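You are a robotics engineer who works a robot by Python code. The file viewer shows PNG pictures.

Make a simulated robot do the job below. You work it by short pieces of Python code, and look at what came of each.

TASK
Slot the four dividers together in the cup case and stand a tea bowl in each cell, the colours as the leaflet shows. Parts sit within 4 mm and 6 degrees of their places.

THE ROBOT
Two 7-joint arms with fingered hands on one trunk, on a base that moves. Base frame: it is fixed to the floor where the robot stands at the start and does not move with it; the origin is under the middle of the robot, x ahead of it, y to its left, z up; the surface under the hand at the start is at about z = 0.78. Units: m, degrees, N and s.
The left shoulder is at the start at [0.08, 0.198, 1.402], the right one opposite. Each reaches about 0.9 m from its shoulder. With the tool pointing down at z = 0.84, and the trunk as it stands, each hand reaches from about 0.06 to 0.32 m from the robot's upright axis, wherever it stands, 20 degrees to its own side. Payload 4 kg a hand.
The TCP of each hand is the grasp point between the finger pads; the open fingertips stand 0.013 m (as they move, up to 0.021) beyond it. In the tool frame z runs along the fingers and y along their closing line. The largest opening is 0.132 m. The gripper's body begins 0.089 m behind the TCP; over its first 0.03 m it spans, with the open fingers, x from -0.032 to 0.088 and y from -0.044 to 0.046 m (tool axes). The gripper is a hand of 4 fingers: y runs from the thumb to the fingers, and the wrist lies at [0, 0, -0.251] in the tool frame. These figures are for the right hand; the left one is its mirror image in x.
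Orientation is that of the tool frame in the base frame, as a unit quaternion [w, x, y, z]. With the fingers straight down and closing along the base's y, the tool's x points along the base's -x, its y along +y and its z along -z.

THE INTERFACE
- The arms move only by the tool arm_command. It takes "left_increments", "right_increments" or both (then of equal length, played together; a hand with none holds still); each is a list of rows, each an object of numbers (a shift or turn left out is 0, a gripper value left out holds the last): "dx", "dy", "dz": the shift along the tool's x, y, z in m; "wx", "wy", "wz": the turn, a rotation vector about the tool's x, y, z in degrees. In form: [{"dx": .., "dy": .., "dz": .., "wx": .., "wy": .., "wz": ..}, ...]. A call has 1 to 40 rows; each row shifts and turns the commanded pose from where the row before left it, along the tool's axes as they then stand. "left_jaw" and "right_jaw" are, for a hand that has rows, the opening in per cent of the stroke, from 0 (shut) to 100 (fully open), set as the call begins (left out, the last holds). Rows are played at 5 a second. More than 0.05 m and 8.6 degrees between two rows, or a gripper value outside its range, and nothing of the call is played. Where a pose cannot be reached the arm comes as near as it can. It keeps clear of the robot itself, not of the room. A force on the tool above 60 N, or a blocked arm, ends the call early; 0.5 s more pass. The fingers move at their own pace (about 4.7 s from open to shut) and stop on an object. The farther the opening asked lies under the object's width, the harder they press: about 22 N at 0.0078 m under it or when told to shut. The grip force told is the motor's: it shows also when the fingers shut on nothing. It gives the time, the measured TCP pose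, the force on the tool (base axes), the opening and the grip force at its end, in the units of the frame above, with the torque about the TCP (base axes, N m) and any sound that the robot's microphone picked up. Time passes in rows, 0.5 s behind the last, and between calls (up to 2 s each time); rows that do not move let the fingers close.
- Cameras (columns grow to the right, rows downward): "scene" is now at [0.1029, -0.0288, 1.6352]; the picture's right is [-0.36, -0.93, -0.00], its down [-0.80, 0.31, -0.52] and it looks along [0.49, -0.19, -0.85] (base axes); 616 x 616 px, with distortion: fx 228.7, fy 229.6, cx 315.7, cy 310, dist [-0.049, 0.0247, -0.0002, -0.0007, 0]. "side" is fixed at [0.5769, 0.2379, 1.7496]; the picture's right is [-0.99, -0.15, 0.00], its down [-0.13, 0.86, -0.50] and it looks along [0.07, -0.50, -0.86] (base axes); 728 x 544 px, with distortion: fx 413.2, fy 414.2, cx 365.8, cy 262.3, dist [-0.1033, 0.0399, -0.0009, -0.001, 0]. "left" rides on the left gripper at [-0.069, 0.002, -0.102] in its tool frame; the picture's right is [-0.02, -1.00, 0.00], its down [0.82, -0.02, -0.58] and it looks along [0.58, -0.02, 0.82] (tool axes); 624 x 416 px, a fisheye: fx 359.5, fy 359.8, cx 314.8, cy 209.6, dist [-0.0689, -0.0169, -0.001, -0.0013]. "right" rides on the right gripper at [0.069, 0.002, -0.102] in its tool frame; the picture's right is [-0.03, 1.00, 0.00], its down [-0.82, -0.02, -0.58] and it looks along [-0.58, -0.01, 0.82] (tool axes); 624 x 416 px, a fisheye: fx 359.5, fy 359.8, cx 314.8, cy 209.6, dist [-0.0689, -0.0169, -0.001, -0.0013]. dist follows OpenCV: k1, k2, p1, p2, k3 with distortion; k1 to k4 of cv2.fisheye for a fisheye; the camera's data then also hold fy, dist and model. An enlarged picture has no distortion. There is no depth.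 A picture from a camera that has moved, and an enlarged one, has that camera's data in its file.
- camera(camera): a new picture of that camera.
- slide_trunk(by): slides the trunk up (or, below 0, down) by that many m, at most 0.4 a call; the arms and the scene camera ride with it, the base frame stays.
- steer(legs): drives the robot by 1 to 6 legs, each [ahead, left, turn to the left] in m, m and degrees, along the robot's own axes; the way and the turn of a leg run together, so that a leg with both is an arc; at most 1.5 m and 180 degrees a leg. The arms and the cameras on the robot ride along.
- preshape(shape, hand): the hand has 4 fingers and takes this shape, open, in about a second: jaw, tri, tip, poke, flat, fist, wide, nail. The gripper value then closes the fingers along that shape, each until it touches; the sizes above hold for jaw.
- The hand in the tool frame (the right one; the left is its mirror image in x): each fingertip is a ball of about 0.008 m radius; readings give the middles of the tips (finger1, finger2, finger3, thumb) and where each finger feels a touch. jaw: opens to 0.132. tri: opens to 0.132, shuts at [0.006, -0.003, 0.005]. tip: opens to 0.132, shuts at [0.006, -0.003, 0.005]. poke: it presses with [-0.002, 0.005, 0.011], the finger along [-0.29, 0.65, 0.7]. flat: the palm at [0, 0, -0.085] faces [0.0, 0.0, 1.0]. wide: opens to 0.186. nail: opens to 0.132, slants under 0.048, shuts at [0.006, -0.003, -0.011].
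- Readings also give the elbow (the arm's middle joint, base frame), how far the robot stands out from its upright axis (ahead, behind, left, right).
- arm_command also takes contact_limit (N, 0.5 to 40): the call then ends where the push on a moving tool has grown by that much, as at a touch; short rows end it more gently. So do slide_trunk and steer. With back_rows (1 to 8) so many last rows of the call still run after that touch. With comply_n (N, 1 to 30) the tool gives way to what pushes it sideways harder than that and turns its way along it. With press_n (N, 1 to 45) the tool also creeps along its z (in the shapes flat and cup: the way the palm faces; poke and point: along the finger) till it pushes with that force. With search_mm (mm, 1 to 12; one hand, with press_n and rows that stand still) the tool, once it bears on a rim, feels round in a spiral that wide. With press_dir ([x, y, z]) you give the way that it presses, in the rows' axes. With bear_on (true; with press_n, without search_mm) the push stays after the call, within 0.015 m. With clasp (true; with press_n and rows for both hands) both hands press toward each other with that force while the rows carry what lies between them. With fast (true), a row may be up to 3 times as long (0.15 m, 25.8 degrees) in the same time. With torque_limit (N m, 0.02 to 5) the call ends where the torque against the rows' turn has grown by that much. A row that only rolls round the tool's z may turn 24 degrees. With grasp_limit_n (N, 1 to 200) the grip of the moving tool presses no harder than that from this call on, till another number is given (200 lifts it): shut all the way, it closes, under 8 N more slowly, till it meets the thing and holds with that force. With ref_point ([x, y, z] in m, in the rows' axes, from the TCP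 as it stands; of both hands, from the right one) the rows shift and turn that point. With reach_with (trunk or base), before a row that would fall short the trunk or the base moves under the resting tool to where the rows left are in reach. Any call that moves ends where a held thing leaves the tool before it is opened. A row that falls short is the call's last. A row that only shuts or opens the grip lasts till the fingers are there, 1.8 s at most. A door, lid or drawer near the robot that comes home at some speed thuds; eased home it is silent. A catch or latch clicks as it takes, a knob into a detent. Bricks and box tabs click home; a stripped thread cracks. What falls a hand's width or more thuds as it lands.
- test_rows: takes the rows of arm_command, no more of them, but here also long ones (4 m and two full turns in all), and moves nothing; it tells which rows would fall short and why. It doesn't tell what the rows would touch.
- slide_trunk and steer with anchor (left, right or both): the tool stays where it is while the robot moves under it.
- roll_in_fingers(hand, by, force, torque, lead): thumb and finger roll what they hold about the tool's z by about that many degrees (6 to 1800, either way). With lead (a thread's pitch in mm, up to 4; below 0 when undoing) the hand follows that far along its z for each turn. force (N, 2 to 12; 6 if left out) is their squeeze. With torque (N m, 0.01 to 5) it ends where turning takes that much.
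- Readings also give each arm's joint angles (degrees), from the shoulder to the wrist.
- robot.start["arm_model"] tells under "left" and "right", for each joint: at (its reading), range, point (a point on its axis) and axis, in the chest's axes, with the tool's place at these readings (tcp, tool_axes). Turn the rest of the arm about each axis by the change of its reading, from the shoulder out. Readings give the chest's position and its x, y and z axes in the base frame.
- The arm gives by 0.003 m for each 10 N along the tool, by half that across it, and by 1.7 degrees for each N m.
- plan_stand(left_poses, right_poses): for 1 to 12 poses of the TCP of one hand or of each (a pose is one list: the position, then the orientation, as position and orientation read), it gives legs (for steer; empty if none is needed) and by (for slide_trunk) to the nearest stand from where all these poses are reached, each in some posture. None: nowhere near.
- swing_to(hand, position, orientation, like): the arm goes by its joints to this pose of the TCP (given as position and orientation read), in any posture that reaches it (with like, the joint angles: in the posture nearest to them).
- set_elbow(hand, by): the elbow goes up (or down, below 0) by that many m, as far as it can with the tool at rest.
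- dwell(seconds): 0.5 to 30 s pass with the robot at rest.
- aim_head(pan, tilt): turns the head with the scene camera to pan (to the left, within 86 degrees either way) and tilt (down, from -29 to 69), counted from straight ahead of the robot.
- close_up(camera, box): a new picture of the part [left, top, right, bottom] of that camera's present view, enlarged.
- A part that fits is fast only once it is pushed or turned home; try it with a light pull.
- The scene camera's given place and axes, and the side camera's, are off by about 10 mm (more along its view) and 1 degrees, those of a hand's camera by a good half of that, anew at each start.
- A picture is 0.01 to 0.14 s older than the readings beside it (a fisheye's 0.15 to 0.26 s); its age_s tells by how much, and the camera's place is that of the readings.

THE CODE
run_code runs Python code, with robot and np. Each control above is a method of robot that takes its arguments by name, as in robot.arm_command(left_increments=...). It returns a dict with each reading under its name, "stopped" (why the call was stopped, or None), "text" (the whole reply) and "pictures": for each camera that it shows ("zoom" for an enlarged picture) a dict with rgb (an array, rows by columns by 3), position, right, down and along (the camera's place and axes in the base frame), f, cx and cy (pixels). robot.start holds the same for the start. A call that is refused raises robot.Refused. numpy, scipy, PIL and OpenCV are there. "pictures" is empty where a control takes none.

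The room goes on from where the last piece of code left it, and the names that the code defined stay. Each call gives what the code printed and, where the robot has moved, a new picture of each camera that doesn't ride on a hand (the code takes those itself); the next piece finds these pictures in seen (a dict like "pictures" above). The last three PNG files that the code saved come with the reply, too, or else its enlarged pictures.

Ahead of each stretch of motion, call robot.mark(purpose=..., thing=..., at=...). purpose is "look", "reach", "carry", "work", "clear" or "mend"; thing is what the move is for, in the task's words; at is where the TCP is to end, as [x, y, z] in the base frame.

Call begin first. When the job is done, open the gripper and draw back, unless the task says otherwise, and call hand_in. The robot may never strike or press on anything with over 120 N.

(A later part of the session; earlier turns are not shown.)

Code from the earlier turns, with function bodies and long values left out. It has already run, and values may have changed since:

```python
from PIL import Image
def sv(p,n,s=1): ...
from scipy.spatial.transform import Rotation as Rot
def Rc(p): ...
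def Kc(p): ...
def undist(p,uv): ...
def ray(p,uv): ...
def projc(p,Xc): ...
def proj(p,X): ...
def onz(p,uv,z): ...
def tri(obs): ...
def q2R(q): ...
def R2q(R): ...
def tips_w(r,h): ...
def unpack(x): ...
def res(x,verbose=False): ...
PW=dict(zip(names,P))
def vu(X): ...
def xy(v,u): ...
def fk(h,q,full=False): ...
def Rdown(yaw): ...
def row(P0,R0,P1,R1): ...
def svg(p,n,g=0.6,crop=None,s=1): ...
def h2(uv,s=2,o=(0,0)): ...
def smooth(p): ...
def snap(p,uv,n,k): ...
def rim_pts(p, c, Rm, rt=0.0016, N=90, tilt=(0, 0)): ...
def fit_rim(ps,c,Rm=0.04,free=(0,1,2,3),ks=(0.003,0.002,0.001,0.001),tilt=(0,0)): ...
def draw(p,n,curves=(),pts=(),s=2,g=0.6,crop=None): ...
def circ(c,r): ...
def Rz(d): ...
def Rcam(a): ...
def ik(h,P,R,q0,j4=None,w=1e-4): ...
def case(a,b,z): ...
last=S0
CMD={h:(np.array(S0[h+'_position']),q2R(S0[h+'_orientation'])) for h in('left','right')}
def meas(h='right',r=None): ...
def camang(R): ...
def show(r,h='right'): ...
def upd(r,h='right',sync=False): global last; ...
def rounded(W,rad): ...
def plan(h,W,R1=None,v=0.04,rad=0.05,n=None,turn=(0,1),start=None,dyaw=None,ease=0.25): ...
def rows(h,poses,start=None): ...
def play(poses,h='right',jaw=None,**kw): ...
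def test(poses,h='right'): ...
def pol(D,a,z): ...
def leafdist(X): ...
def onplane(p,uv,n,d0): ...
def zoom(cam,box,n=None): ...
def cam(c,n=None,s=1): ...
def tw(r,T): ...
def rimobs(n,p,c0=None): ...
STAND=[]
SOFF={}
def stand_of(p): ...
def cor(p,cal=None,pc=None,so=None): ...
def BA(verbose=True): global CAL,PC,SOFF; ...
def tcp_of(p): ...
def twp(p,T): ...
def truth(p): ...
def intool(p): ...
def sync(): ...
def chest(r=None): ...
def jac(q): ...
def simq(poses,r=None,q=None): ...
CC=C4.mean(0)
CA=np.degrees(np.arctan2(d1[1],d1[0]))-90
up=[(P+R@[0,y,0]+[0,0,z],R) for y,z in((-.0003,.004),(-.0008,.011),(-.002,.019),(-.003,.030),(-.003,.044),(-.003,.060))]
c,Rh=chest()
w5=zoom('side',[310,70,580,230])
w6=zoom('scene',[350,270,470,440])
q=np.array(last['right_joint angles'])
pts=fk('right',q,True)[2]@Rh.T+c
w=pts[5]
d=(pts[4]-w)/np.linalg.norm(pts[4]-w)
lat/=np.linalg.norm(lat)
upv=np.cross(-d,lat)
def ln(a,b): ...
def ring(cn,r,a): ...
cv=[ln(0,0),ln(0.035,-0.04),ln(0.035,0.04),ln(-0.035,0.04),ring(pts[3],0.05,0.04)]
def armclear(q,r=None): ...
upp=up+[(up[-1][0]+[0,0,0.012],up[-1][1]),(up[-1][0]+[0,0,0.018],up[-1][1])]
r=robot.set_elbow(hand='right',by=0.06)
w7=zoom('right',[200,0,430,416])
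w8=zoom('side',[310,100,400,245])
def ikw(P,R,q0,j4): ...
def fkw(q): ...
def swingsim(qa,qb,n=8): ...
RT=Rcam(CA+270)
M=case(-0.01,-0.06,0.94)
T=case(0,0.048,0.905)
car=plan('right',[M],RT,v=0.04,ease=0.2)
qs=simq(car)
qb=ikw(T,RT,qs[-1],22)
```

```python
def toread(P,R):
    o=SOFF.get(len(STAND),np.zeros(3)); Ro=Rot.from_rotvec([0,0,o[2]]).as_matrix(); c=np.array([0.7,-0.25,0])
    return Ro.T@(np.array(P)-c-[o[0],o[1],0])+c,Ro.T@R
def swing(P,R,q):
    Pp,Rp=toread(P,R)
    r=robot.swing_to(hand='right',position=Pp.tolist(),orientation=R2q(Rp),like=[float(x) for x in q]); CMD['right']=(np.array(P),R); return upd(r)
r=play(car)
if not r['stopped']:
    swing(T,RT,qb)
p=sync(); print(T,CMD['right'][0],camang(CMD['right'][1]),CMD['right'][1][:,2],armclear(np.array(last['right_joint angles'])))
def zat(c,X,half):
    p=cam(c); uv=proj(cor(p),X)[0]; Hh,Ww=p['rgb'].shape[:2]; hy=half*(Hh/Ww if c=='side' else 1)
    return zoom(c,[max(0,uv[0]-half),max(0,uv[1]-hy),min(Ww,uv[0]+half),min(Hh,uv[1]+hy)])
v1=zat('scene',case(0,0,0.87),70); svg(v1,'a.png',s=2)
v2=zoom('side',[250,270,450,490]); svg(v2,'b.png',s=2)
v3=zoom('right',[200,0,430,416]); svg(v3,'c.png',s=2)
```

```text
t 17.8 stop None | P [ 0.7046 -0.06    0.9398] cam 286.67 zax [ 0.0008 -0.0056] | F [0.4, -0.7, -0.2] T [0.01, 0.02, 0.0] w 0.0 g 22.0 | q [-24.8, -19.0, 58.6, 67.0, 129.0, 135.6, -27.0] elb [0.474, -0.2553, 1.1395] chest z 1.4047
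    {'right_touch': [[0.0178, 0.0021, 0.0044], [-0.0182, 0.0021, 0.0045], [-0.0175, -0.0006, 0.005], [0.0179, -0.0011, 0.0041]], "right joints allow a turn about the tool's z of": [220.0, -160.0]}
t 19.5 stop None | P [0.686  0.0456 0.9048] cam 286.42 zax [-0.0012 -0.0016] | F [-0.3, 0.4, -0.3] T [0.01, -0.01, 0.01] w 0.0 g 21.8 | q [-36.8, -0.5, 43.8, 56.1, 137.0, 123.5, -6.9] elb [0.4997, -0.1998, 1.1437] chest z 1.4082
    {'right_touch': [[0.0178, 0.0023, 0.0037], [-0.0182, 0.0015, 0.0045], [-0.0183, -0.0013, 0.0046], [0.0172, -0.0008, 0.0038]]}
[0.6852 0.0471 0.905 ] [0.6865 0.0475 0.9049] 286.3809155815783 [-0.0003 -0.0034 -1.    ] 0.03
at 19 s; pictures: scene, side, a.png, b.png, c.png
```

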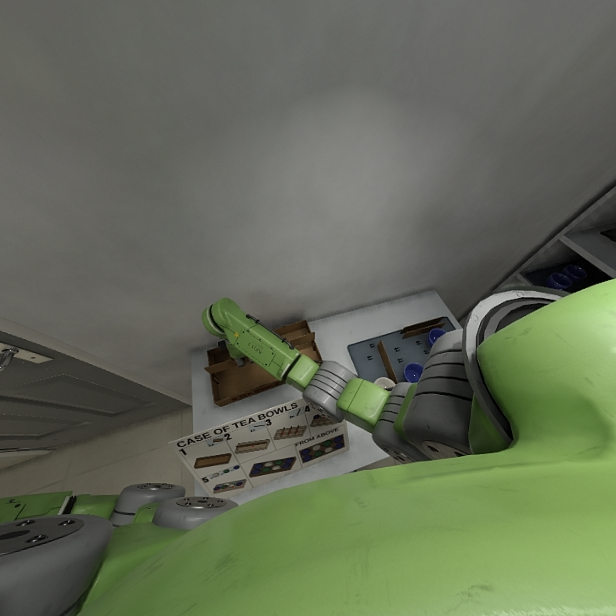

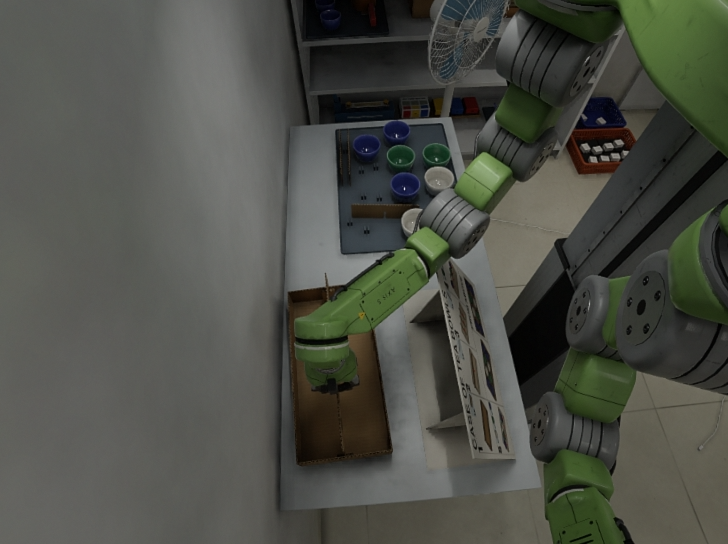

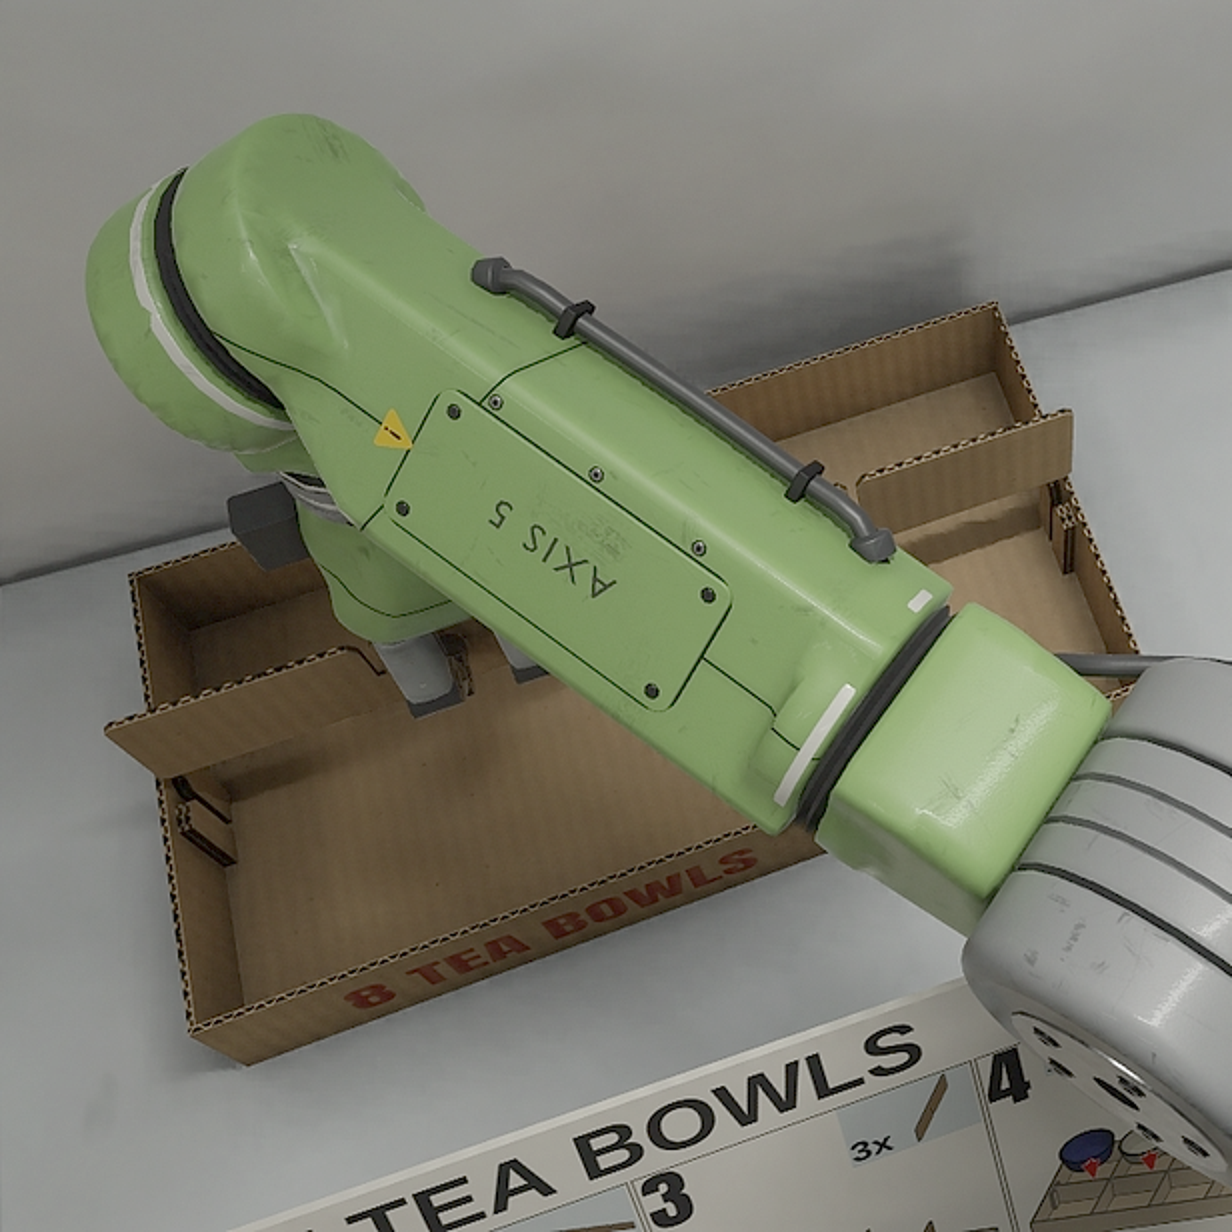

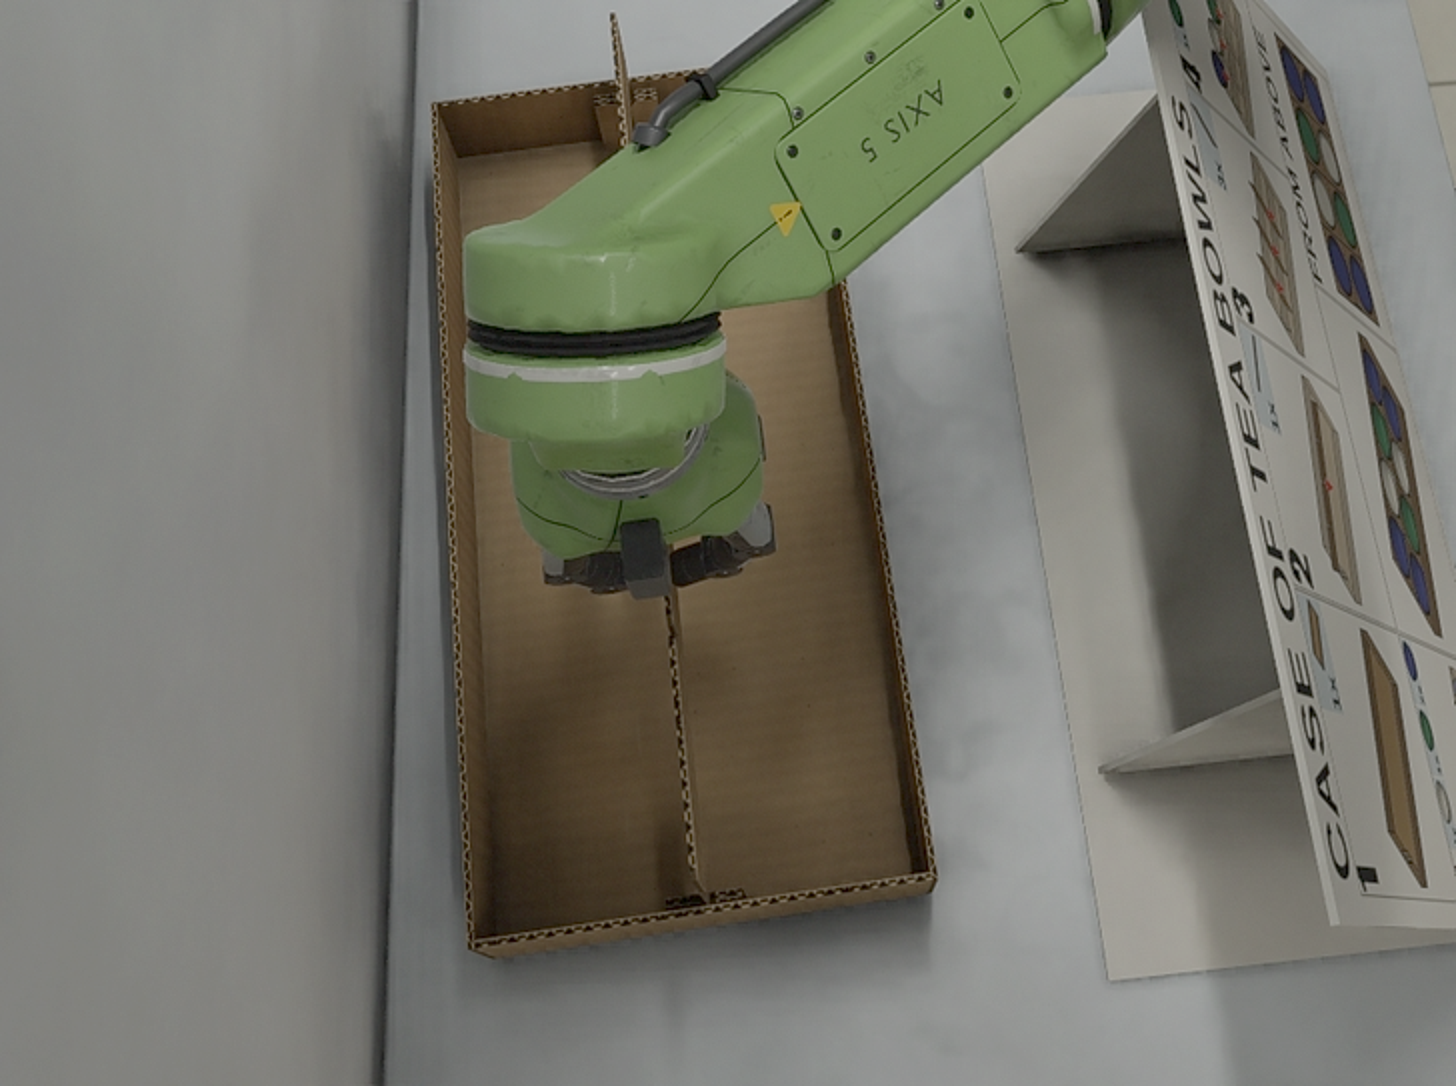

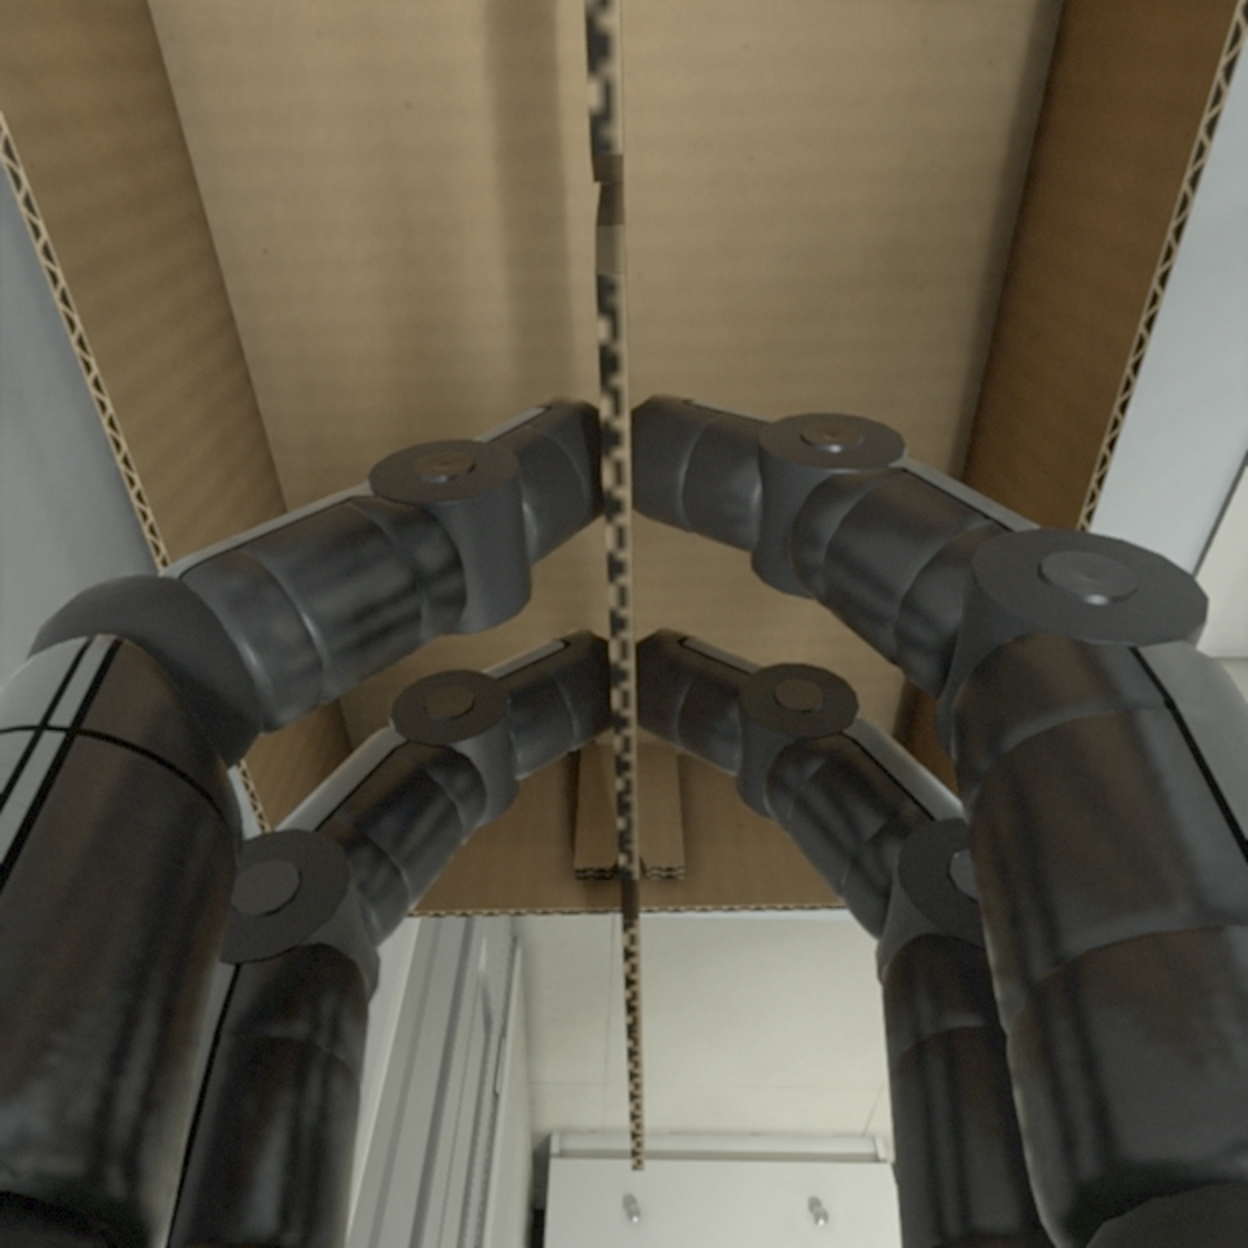

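```python
l1,l2=0.1679,0.1716
def planar(D,drop,j4):
    # returns elbow (r,z) and forearm axis direction for a given j4
    a3=np.radians(j4-12-6.7); l3=0.3068
    l23=np.sqrt(l2**2+l3**2+2*l2*l3*np.cos(a3)); L=np.hypot(D,drop)
    if L>l1+l23: return None
    b=np.arccos(np.clip((l23**2+L**2-l1**2)/(2*l23*L),-1,1)); g=np.arcsin(l2*np.sin(a3)/l23)
    s=np.arctan2(drop,D)-b-g
    return s,s-np.radians(6.7)
def clr(S,Tv,z,extra=6):
    D=np.linalg.norm(Tv-S); zw=z+0.251
    if D>0.6: return -1,0
    zs=min(1.429,zw+np.sqrt(0.632**2-D**2)); L=np.hypot(D,zs-zw)
    j4=np.interp(L,[0.4,0.5,0.55,0.6,0.632],[68,60,54,44,33])+extra
    o=planar(D,zs-zw,j4); e=np.r_[xy(*(S-Tv))/D,0]; w=np.r_[xy(*Tv),zw]
    d=e*np.cos(o[1])+[0,0,np.sin(o[1])]; el=w+0.3068*(e*np.cos(o[0])+[0,0,np.sin(o[0])])
    return min(leafdist(w+np.linspace(0,0.25,26)[:,None]*d).min()-0.043,leafdist(el).min()-0.06),zs
TG={'L':(0,.048,.827),'s1':(0,.095,.835),'s2':(0,0,.835),'s3':(0,-.095,.835)}
for i,a in (('f',.0477),('n',-.0477)):
    for j,b in enumerate((3,1,-1,-3)): TG[i+str(j+1)]=(a,b*.0477,.845)
print('            ',' '.join('%5s'%k for k in TG))
for v in (0.335,0.29,0.24,0.19):
    for u in (-0.34,-0.39,-0.44,-0.49,-0.54,-0.60):
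        print('%.3f %.2f '%(v,u),' '.join('%5s'%('%d%s'%(c_[0]*1000,'*' if c_[1]<1.39 else '') if c_[0]>-1 else '-') for c_ in [clr(np.array([v,u]),vu(case(*t)),t[2]) for t in TG.values()]))
```

```text
L    s1    s2    s3    f1    f2    f3    f4    n1    n2    n3    n4
0.335 -0.34      0    10     0     0    62    30    14     9     9     4     7     9
0.335 -0.39     10    26     3     0    84    46    22    12    21     5     5     8
0.335 -0.44     27    51    13     3   58*    69    35    25    45    11     4    13
0.335 -0.49     56    56    30    19     -    80    51    46   48*    24     6    25
0.335 -0.54    47*   27*    59    39     -   50*    78    69     -    52    18    39
0.335 -0.60      -     -   47*    65     -     -   77*    99     -   36*    40    56
0.290 -0.34      9    20     5     1    73    41    22    16    17     6     4     5
0.290 -0.39     21    41    12     3   55*    63    32    20    33    10     4     4
0.290 -0.44     45    52    24     7     -    68    47    30    54    19     6     7
0.290 -0.49     42   28*    48    20     -   45*    72    49   22*    38    11    19
0.290 -0.54    19*     -    47    40     -     -   64*    74     -    49    23    32
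0.290 -0.60      -     -   18*    71     -     -     -   100     -     -    51    50
0.240 -0.34     27    44    19    10   37*    65    45    36    30    12     6     5
0.240 -0.39     49    43    31    15     -   50*    61    41    51    20     9     5
0.240 -0.44    32*   18*    53    22     -   30*    60    53   27*    35    14     8
0.240 -0.49     7*     -   37*    37     -     -   44*    73     -    47    23    18
0.240 -0.54      -     -   11*    54     -     -     -    69     -   20*    41    31
0.240 -0.60      -     -     -   41*     -     -     -   67*     -     -   37*    50
0.190 -0.34     35   30*    47    31     -   25*   45*    53    44    25    15    12
0.190 -0.39    18*    5*    40    40     -     -   33*    47   25*    39    20    13
0.190 -0.44    -7*     -   23*    47     -     -   18*   40*     -    40    29    17
0.190 -0.49      -     -   -3*   34*     -     -     -   33*     -   18*    45    25
0.190 -0.54      -     -     -   19*     -     -     -     -     -     -   35*    40
0.190 -0.60      -     -     -     -     -     -     -     -     -     -     -    55
at 19 s; pictures: none, as the robot has not moved
```

```python
r=robot.slide_trunk(by=0.02,anchor='right'); upd(r)
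try:
    r=robot.set_elbow(hand='right',by=0.25); upd(r); print(r['text'][:200])
except robot.Refused as e: print(e)
print(armclear(np.array(last['right_joint angles'])))
```

```text
t 20.5 stop None | P [0.6856 0.0452 0.9052] cam 286.42 zax [-0.0012 -0.0016] | F [-0.2, 0.5, -0.4] T [0.05, -0.03, -0.01] w 0.0 g 21.9 | q [-36.8, -0.1, 42.3, 54.6, 139.5, 119.4, -4.5] elb [0.4968, -0.2008, 1.1578] chest z 1.4256
    {'right_touch': [[0.0175, 0.0021, 0.0039], [-0.0177, 0.0023, 0.0045], [-0.0189, -0.0012, 0.0051], [0.0173, -0.001, 0.0039]]}
t 21.8 stop None | P [0.6857 0.046  0.9053] cam 286.42 zax [-0.0012 -0.0016] | F [0.1, -0.1, 0.1] T [-0.01, 0.03, 0.0] w 0.0 g 21.5 | q [-36.8, -0.3, 42.7, 53.4, 140.4, 117.8, -3.6] elb [0.4965, -0.201, 1.1627] chest z 1.4301
    {'right_touch': [[0.0174, 0.0018, 0.0028], [-0.018, 0.0016, 0.0041], [-0.0177, -0.0016, 0.0044], [0.0178, -0.0007, 0.0042]], 'right hand out of reach, approached as far as the arm can': 'row 1'}
clock: 21.8
left_position: [0.3741, 0.4886, 1.1203]
left_orientation: [-0.228, 0.851, -0.466, -0.078]
left_ft_force: [0.4, -0.1, -0.4]
left_wrist_torque: [0.0, 0.01, -0.01]
left_width: 0.1322
left_gri
0.045
at 22 s; pictures: scene, side
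```

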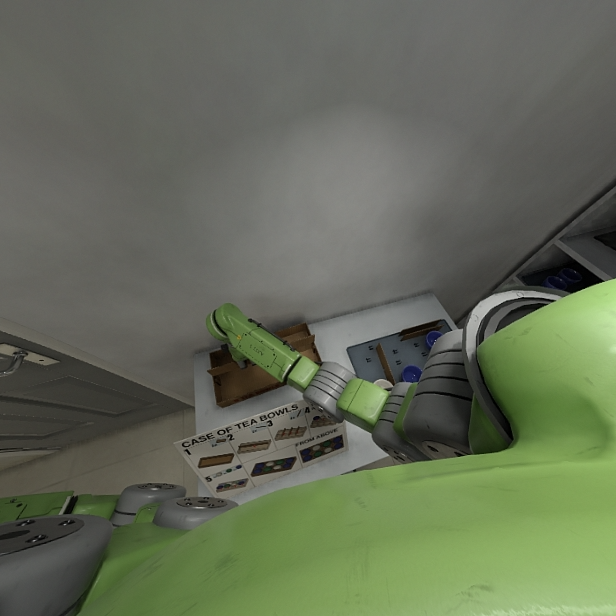

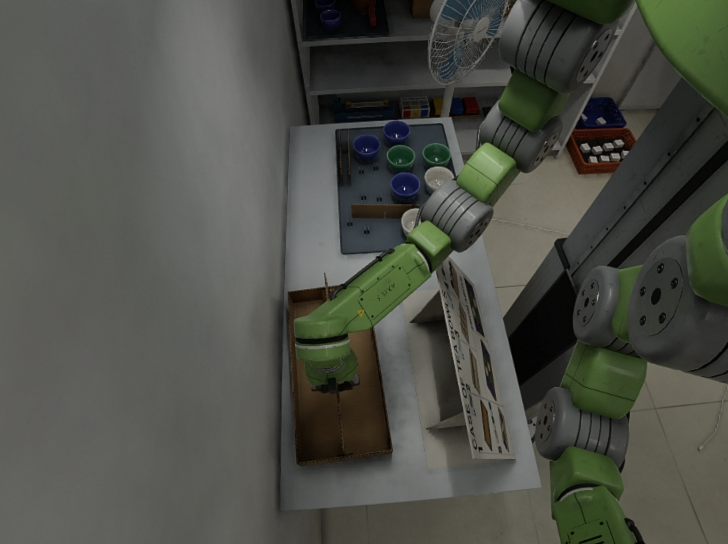

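```python
p=sync(); P,R=CMD['right']; print(P,camang(R),R[:,2],[armclear(q) for q in simq([(P-[0,0,d],R) for d in(0.02,0.05,0.079)])])
def tocase(X): return (np.atleast_2d(X)-np.r_[CC[:2],0])@Rz(CA)
def rect(a,b,z): return np.array([case(*t,z) for t in((a,b),(a,-b),(-a,-b),(-a,b),(a,b))])
def Lmodel(P,R,x0=-0.140,x1=0.236,zt=-0.0145,y=0.0005): return P+np.array([(x0,y,zt),(x1,y,zt),(x1,y,zt+.058),(x0,y,zt+.058),(x0,y,zt)])@R.T
u1=zat('scene',case(0,0.18,0.87),45); u2=zat('scene',case(0,-0.18,0.87),45); u3=zat('side',case(0,0.17,0.86),52); u4=zat('side',case(0,-0.18,0.86),52)
cv=[rect(.0971,.1935,0.8468),Lmodel(P,R)]
def quad(ps,n,cv=(),s=2,hw=180,X=None):
    ims=[]
    for i,p in enumerate(ps):
        Hh,Ww=p['rgb'].shape[:2]; cx,cy=(Ww//2,Hh//2)
        if X is not None: cx,cy=np.clip(proj(cor(p),X[i])[0],hw,[Ww-hw,Hh-hw]).astype(int)
        p['o']=(cx-hw,cy-hw); ims.append(draw(p,None,cv,s=s,crop=(cx-hw,cy-hw,cx+hw,cy+hw)))
    while len(ims)%2: ims.append(ims[0]*0)
    Image.fromarray(np.vstack([np.hstack(ims[i:i+2]) for i in range(0,len(ims),2)])).save(n)
Xs=[case(0,.188,.87),case(0,-.188,.87)]*2
quad([u1,u2,u3,u4],'a.png',(),s=4,hw=80,X=Xs); quad([u1,u2,u3,u4],'b.png',cv,s=4,hw=80,X=Xs)
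```

```text
[0.6857 0.046  0.9053] 286.5316533061282 [ 0.0001 -0.0015 -1.    ] [0.038, 0.029, 0.021]
at 22 s; pictures: a.png, b.png
```

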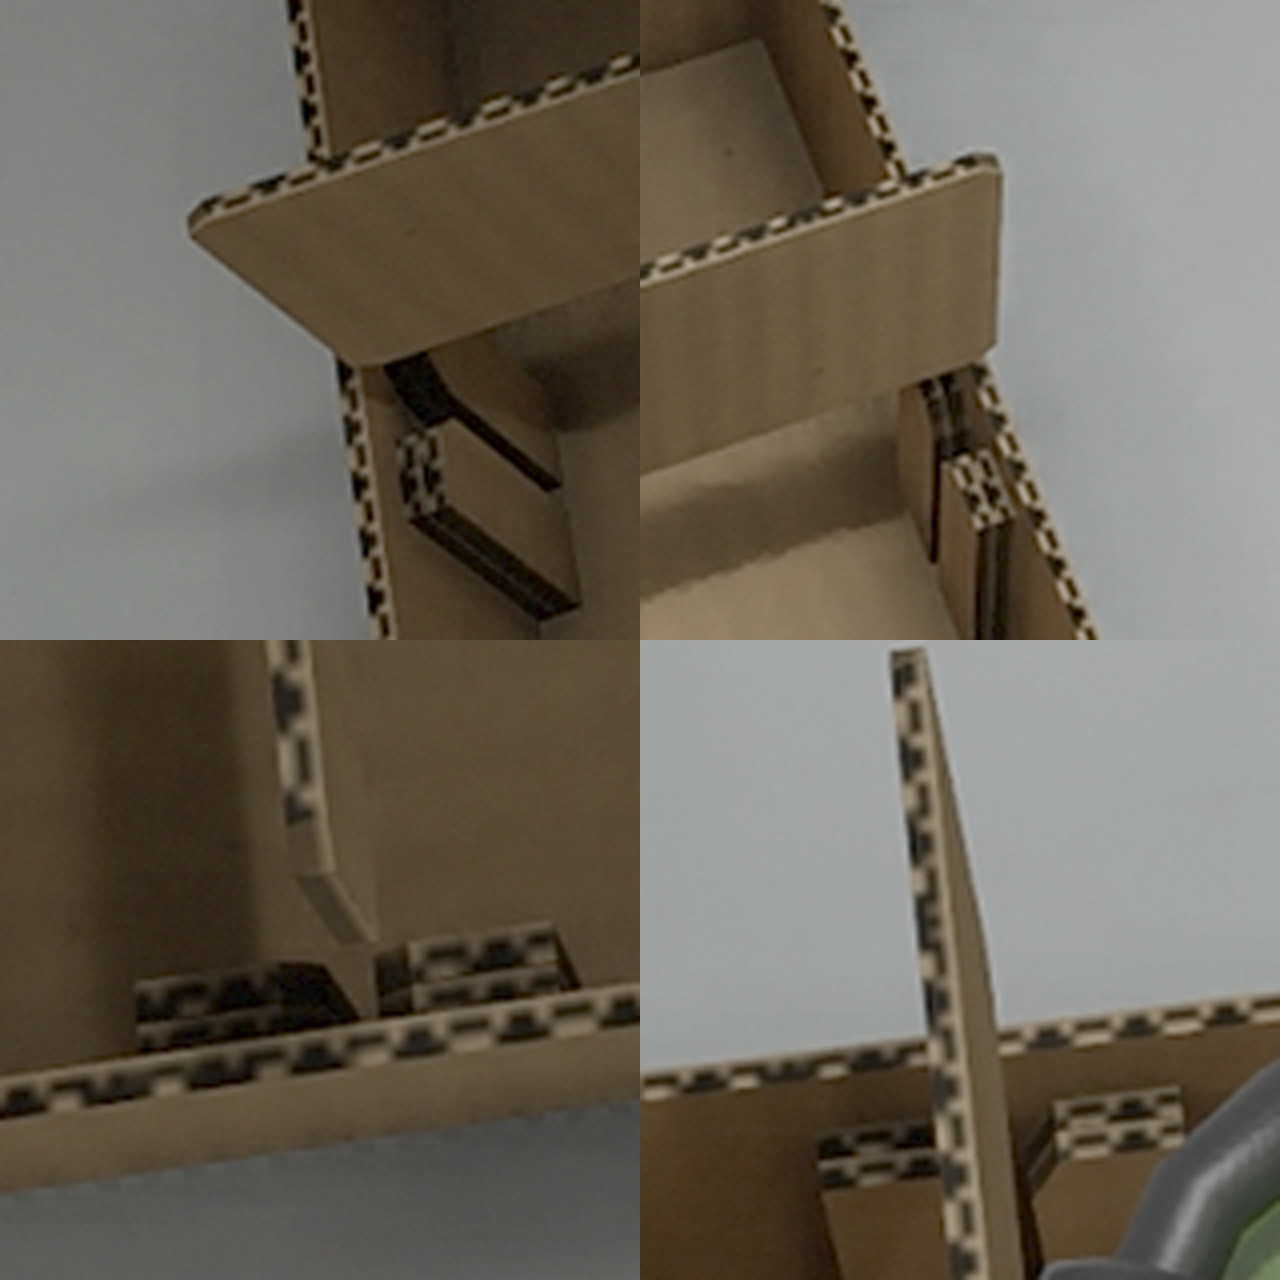

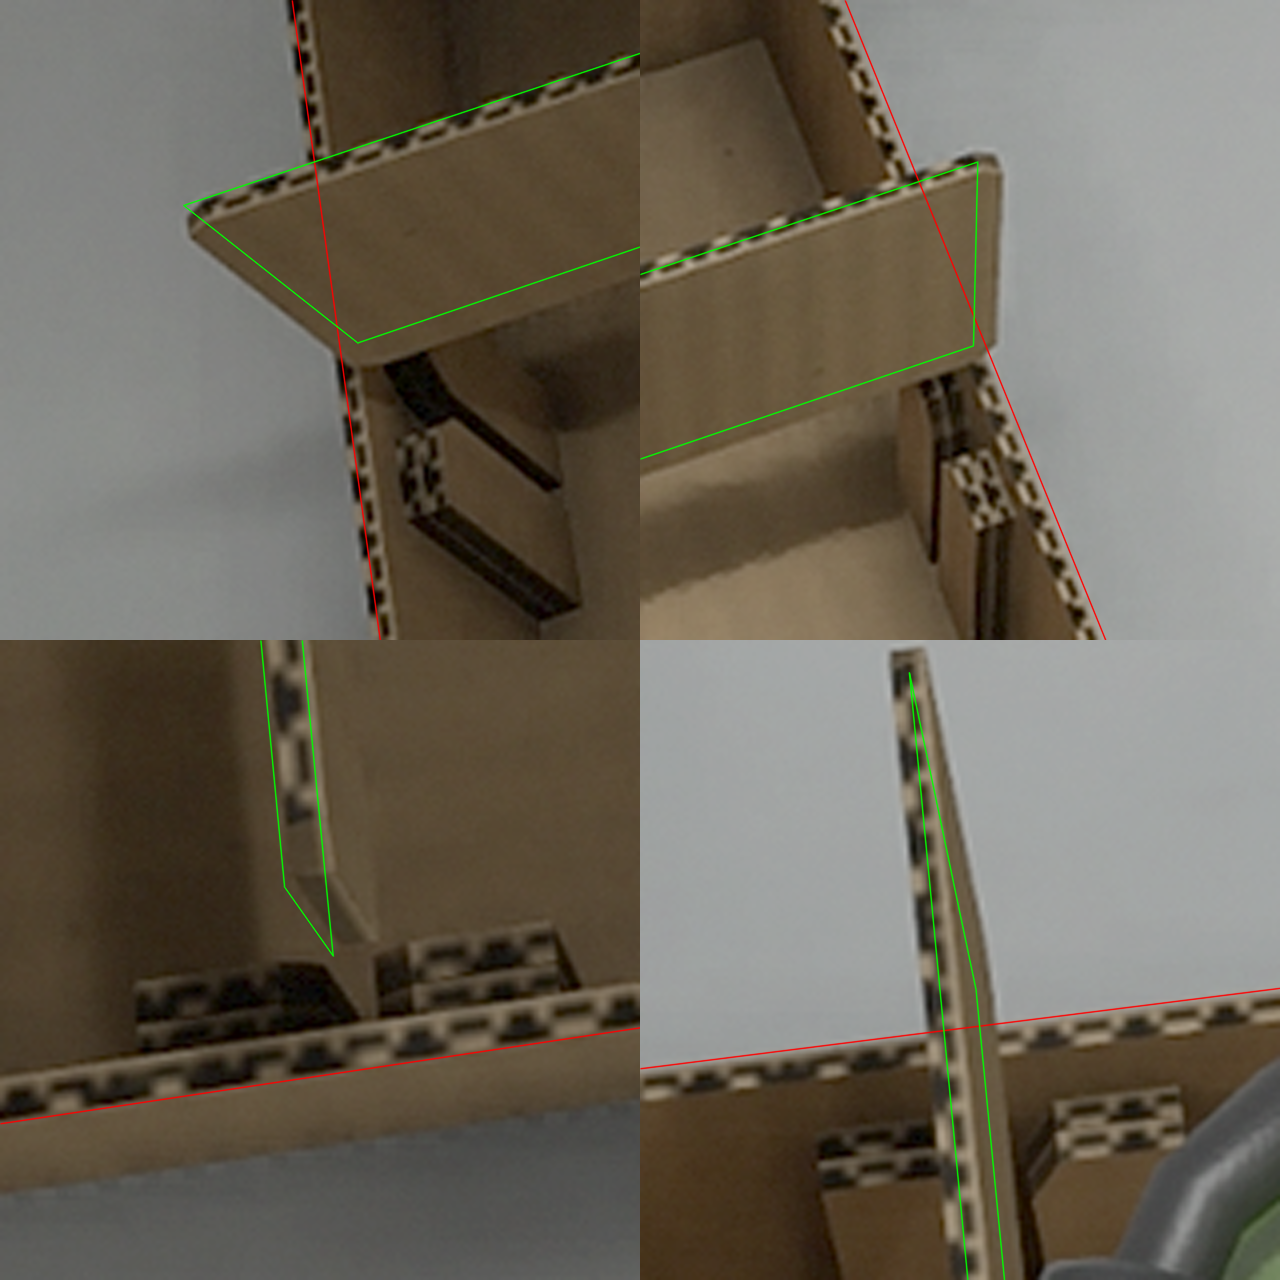

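```python
def qd(p,uv,s=4,hw=80): return (p,h2(np.array(uv)%(2*hw*s),s,p['o']))
def tq(*o): X,e=tri([(cor(p),uv) for p,uv in o]); return (tocase(X)[0]*1000).round(1),(e*1000).round(1)
print('guide L',tq(qd(u1,(445,509)),qd(u3,(549,922))))
print('guide R',tq(qd(u2,(974,530)),qd(u4,(1186,1143))))
print('L up',tq(qd(u1,(192,237)),qd(u3,(331,872))))
print('L low',tq(qd(u1,(337,355)),qd(u3,(376,941))))
print('R top',tq(qd(u2,(985,167)),qd(u4,(924,648))))
print('R low',tq(qd(u2,(997,343)),qd(u4,(991,968))))
for p,uvs in((u3,[(135,982),(549,922)]),(u4,[(823,1188),(1186,1143)])):
    print([(tocase(onz(cor(p),qd(p,uv)[1],0.8355))[0]*1000).round(1) for uv in uvs])
print(tocase(P))
```

```text
guide L (array([-16.3, 185.3, 838.3]), array([0.8, 0.8]))
guide R (array([ -16.5, -183.9,  837.6]), array([0.4, 0.4]))
L up (array([ -3.8, 186.5, 918.2]), array([0.4, 0.4]))
L low (array([ -4. , 187. , 869.1]), array([0.2, 0.2]))
R top (array([  -2.2, -189.7,  922.3]), array([0.4, 0.4]))
R low (array([  -1.5, -192.1,  861.3]), array([0.7, 0.7]))
[array([ 16.2, 184.4, 835.5]), array([-15.6, 184.5, 835.5])]
[array([  15.8, -185.3,  835.5]), array([ -16.2, -185.2,  835.5])]
[[0.0002 0.0468 0.9053]]
at 22 s; pictures: none, as the robot has not moved
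```

```python
P,R=CMD['right']; P1=P+Rz(CA)@[0.0014,0.0028,0]; R1=Rz(-0.35)@R
ps=[(P+(P1-P)*0.6-[0,0,0.003],Rz(-0.2)@R),(P1-[0,0,0.007],R1)]+[(P1-[0,0,d],R1) for d in np.arange(0.012,0.0821,0.005)]
robot.mark(purpose='work',thing='long divider',at=(P1-[0,0,0.078]).tolist())
r=play(ps,contact_limit=4)
p=sync(); P,R=CMD['right']; print(tocase(P),camang(R),R[:,2],armclear(np.array(last['right_joint angles'])))
v1=zat('scene',case(0,0,0.85),68); svg(v1,'a.png',s=2)
v2=zoom('side',[250,270,450,490]); svg(v2,'b.png',s=2)
```

```text
t 25.9 stop stopped in row 17 (right hand): the force on the tool changed by as much as was asked; the commanded pose now lies on the row's line, as far along as the tool got | P [0.6857 0.0493 0.8284] cam 286.42 zax [-0.0012 -0.0016] | F [0.1, -0.5, 1.0] T [0.0, -0.01, -0.04] w 0.0003 g 22.3 | q [-37.0, 7.2, 29.1, 47.4, 148.9, 100.8, 5.2] elb [0.5028, -0.1916, 1.1492] chest z 1.4305
    {'right_touch': [[0.0179, 0.0019, 0.0036], [-0.0185, 0.002, 0.0038], [-0.0173, -0.0008, 0.0045], [0.0186, -0.0008, 0.004]], "right joints allow a turn about the tool's z of": [170.0, -180.0], 'stopped in row 17 (right hand)': "the force on the tool changed by as much as was asked; the commanded pose now lies on the row's line, as far along as the tool got"}
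[[0.0021 0.0519 0.8271]] 286.42206389384125 [-0.0013 -0.0007 -1.    ] 0.022
at 26 s; pictures: scene, side, a.png, b.png
```

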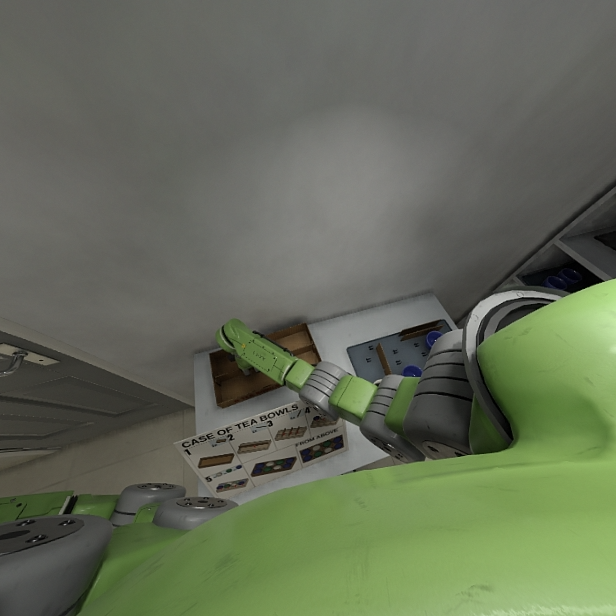

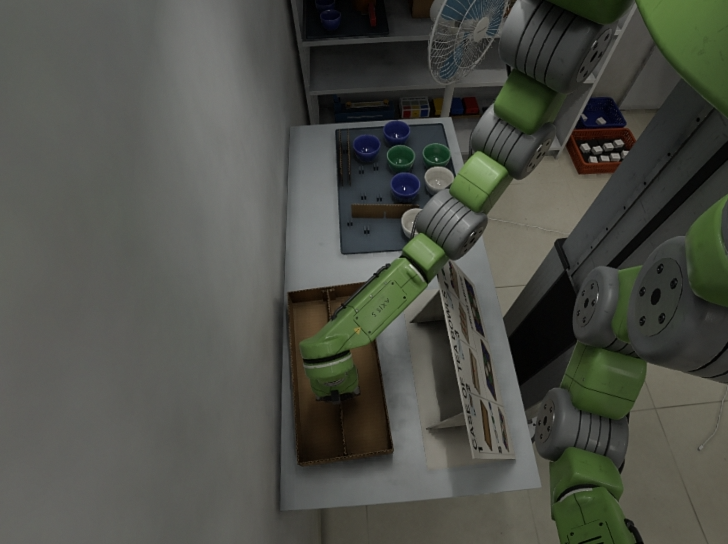

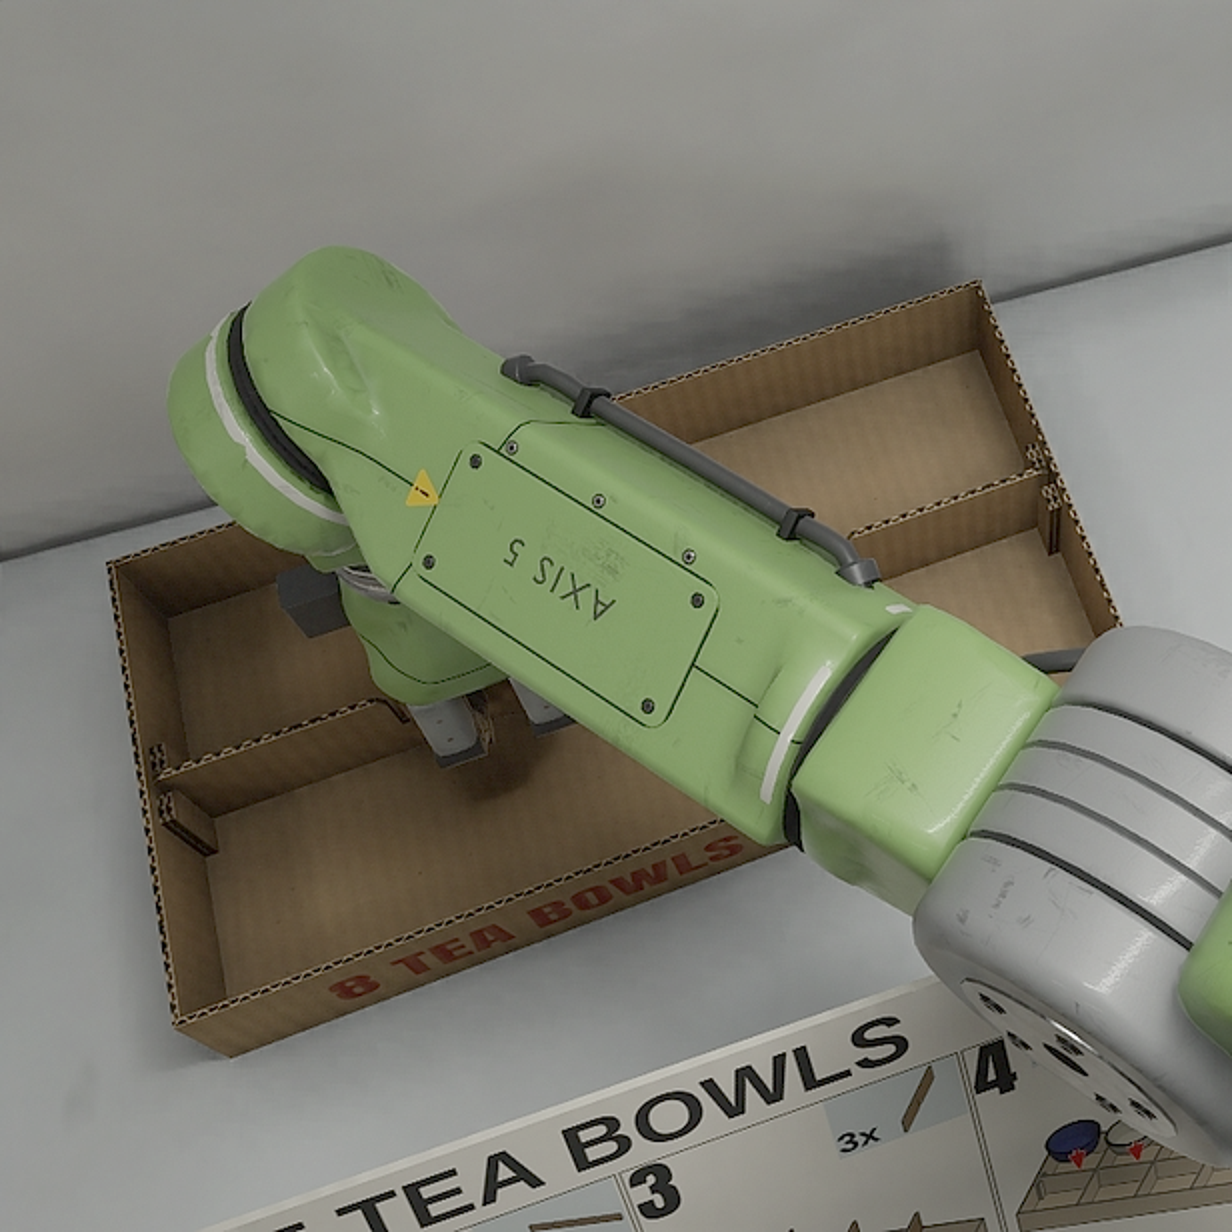

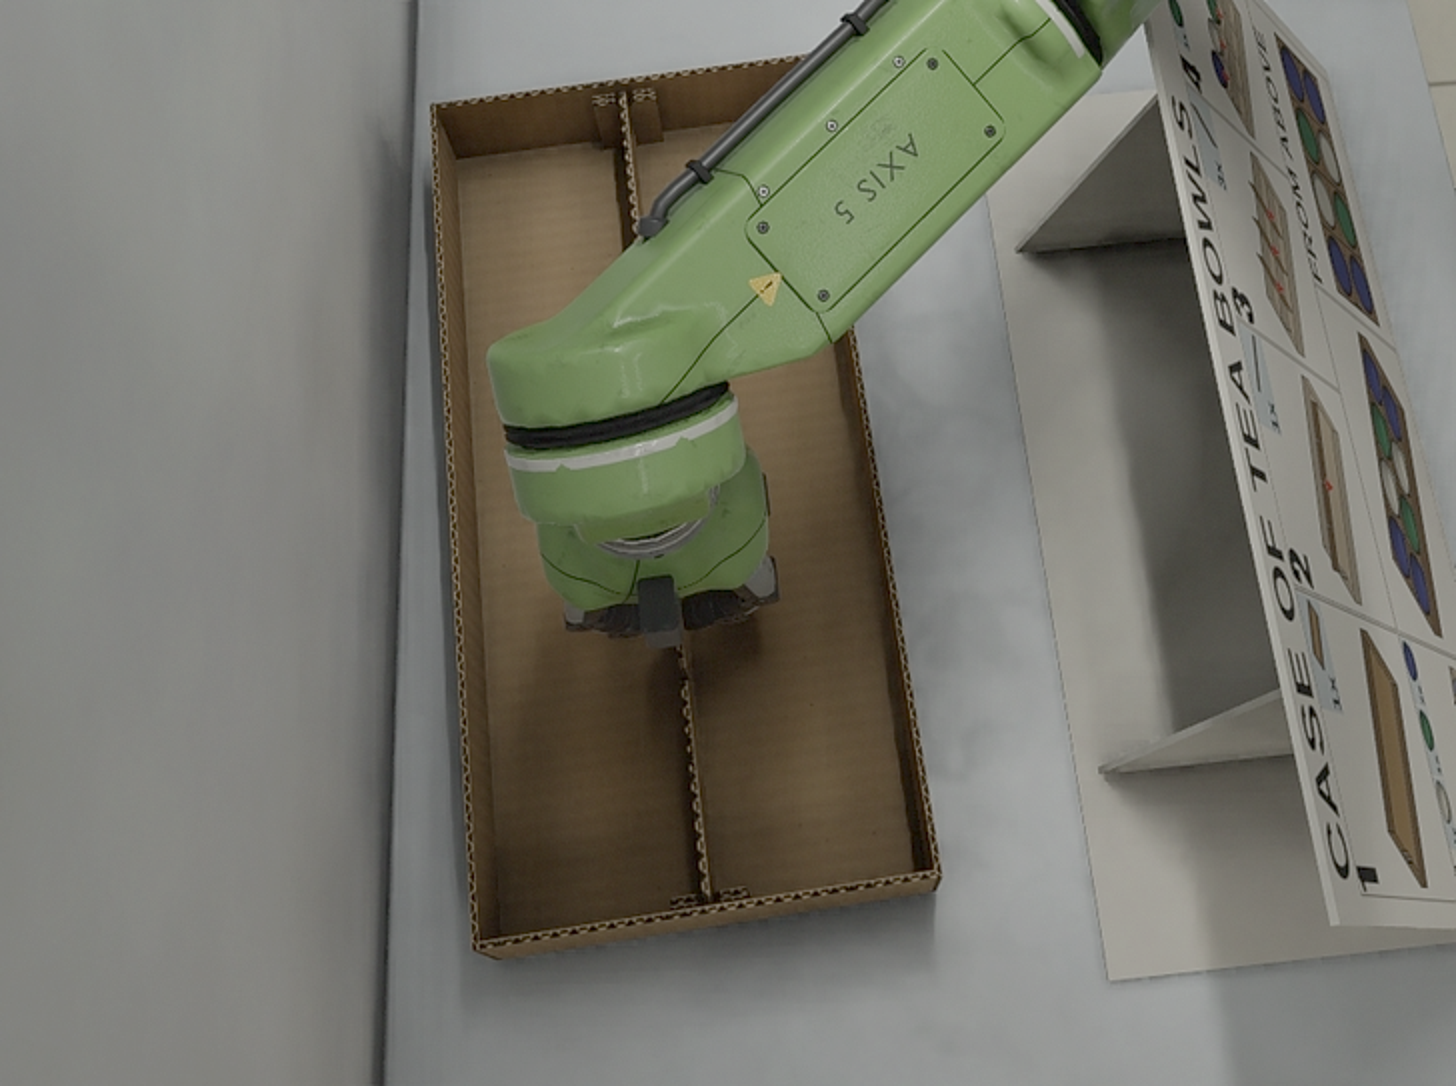

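```python
def W3(v,u,z): return np.r_[xy(v,u),z]
def check(ps):
    qs=simq(ps); t=test(ps); m=min(armclear(q) for q in qs); print(len(ps),'rows, clr',m,'q end',qs[-1].round(0),t); return m>0.008 and t.startswith('every')
Cd=PW['Cft']-PW['Cnt']; Cang=np.degrees(np.arctan2(Cd[1],Cd[0])); Cm=(PW['Cft']+PW['Cnt'])/2; print(Cm,Cang)
P,R=CMD['right']
hov=np.r_[Cm[:2],0.872]
ps=[(P,R),(P,R)]+plan('right',[np.r_[P[:2],0.93],W3(0.66,-0.50,0.93),np.r_[Cm[:2],0.92],hov],Rcam(Cang+180),v=0.045,rad=[0.05,0.1,0.04],turn=(0.12,0.92),ease=0.2)
if check(ps):
    robot.mark(purpose='clear',thing='long divider',at=np.r_[P[:2],0.9].tolist())
    play(ps[:2],jaw=0.016)
    robot.mark(purpose='reach',thing='short divider',at=np.r_[Cm[:2],0.835].tolist())
    play(ps[2:])
    p=sync(); P,R=CMD['right']; print(P,camang(R),R[:,2])
    h1=zoom('right',[200,0,430,416]); svg(h1,'a.png',s=2)
    v1=zat('scene',case(0,0,0.83),62); svg(v1,'b.png',s=2)
    v2=zoom('side',[250,275,450,475]); svg(v2,'c.png',s=2)
```

```text
[ 0.6473 -0.4498  0.8453] 7.230617015465254
20 rows, clr 0.024 q end [ 47. -36.  46.  84. 141. 116.  13.] every row is in reach
t 27.3 stop None | P [0.6853 0.0488 0.8284] cam 286.42 zax [-0.0012 -0.0016] | F [0.2, -0.7, -0.5] T [0.01, 0.01, -0.01] w 0.0158 g 0.0 | q [-37.0, 7.1, 29.1, 47.4, 148.9, 100.7, 5.2] elb [0.5045, -0.1886, 1.1511] chest z 1.4306
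    {'left_mean force': [0.0, -0.03, 0.04], 'right_mean force': [-0.12, -0.13, 0.39], "right joints allow a turn about the tool's z of": [170.0, -180.0]}
t 31.4 stop None | P [ 0.6468 -0.4519  0.8741] cam 187.11 zax [0.004  0.0002] | F [0.0, 0.5, 0.0] T [0.01, 0.0, -0.03] w 0.0158 g 0.0 | q [47.3, -35.1, 44.5, 85.6, 141.1, 116.5, 12.5] elb [0.381, -0.2944, 1.1365] chest z 1.432
    {"right joints allow a turn about the tool's z of": [160.0, -120.0]}
[ 0.6464 -0.4507  0.8742] 187.05105466002956 [ 0.0018 -0.0011 -1.    ]
at 31 s; pictures: scene, side, a.png, b.png, c.png
```

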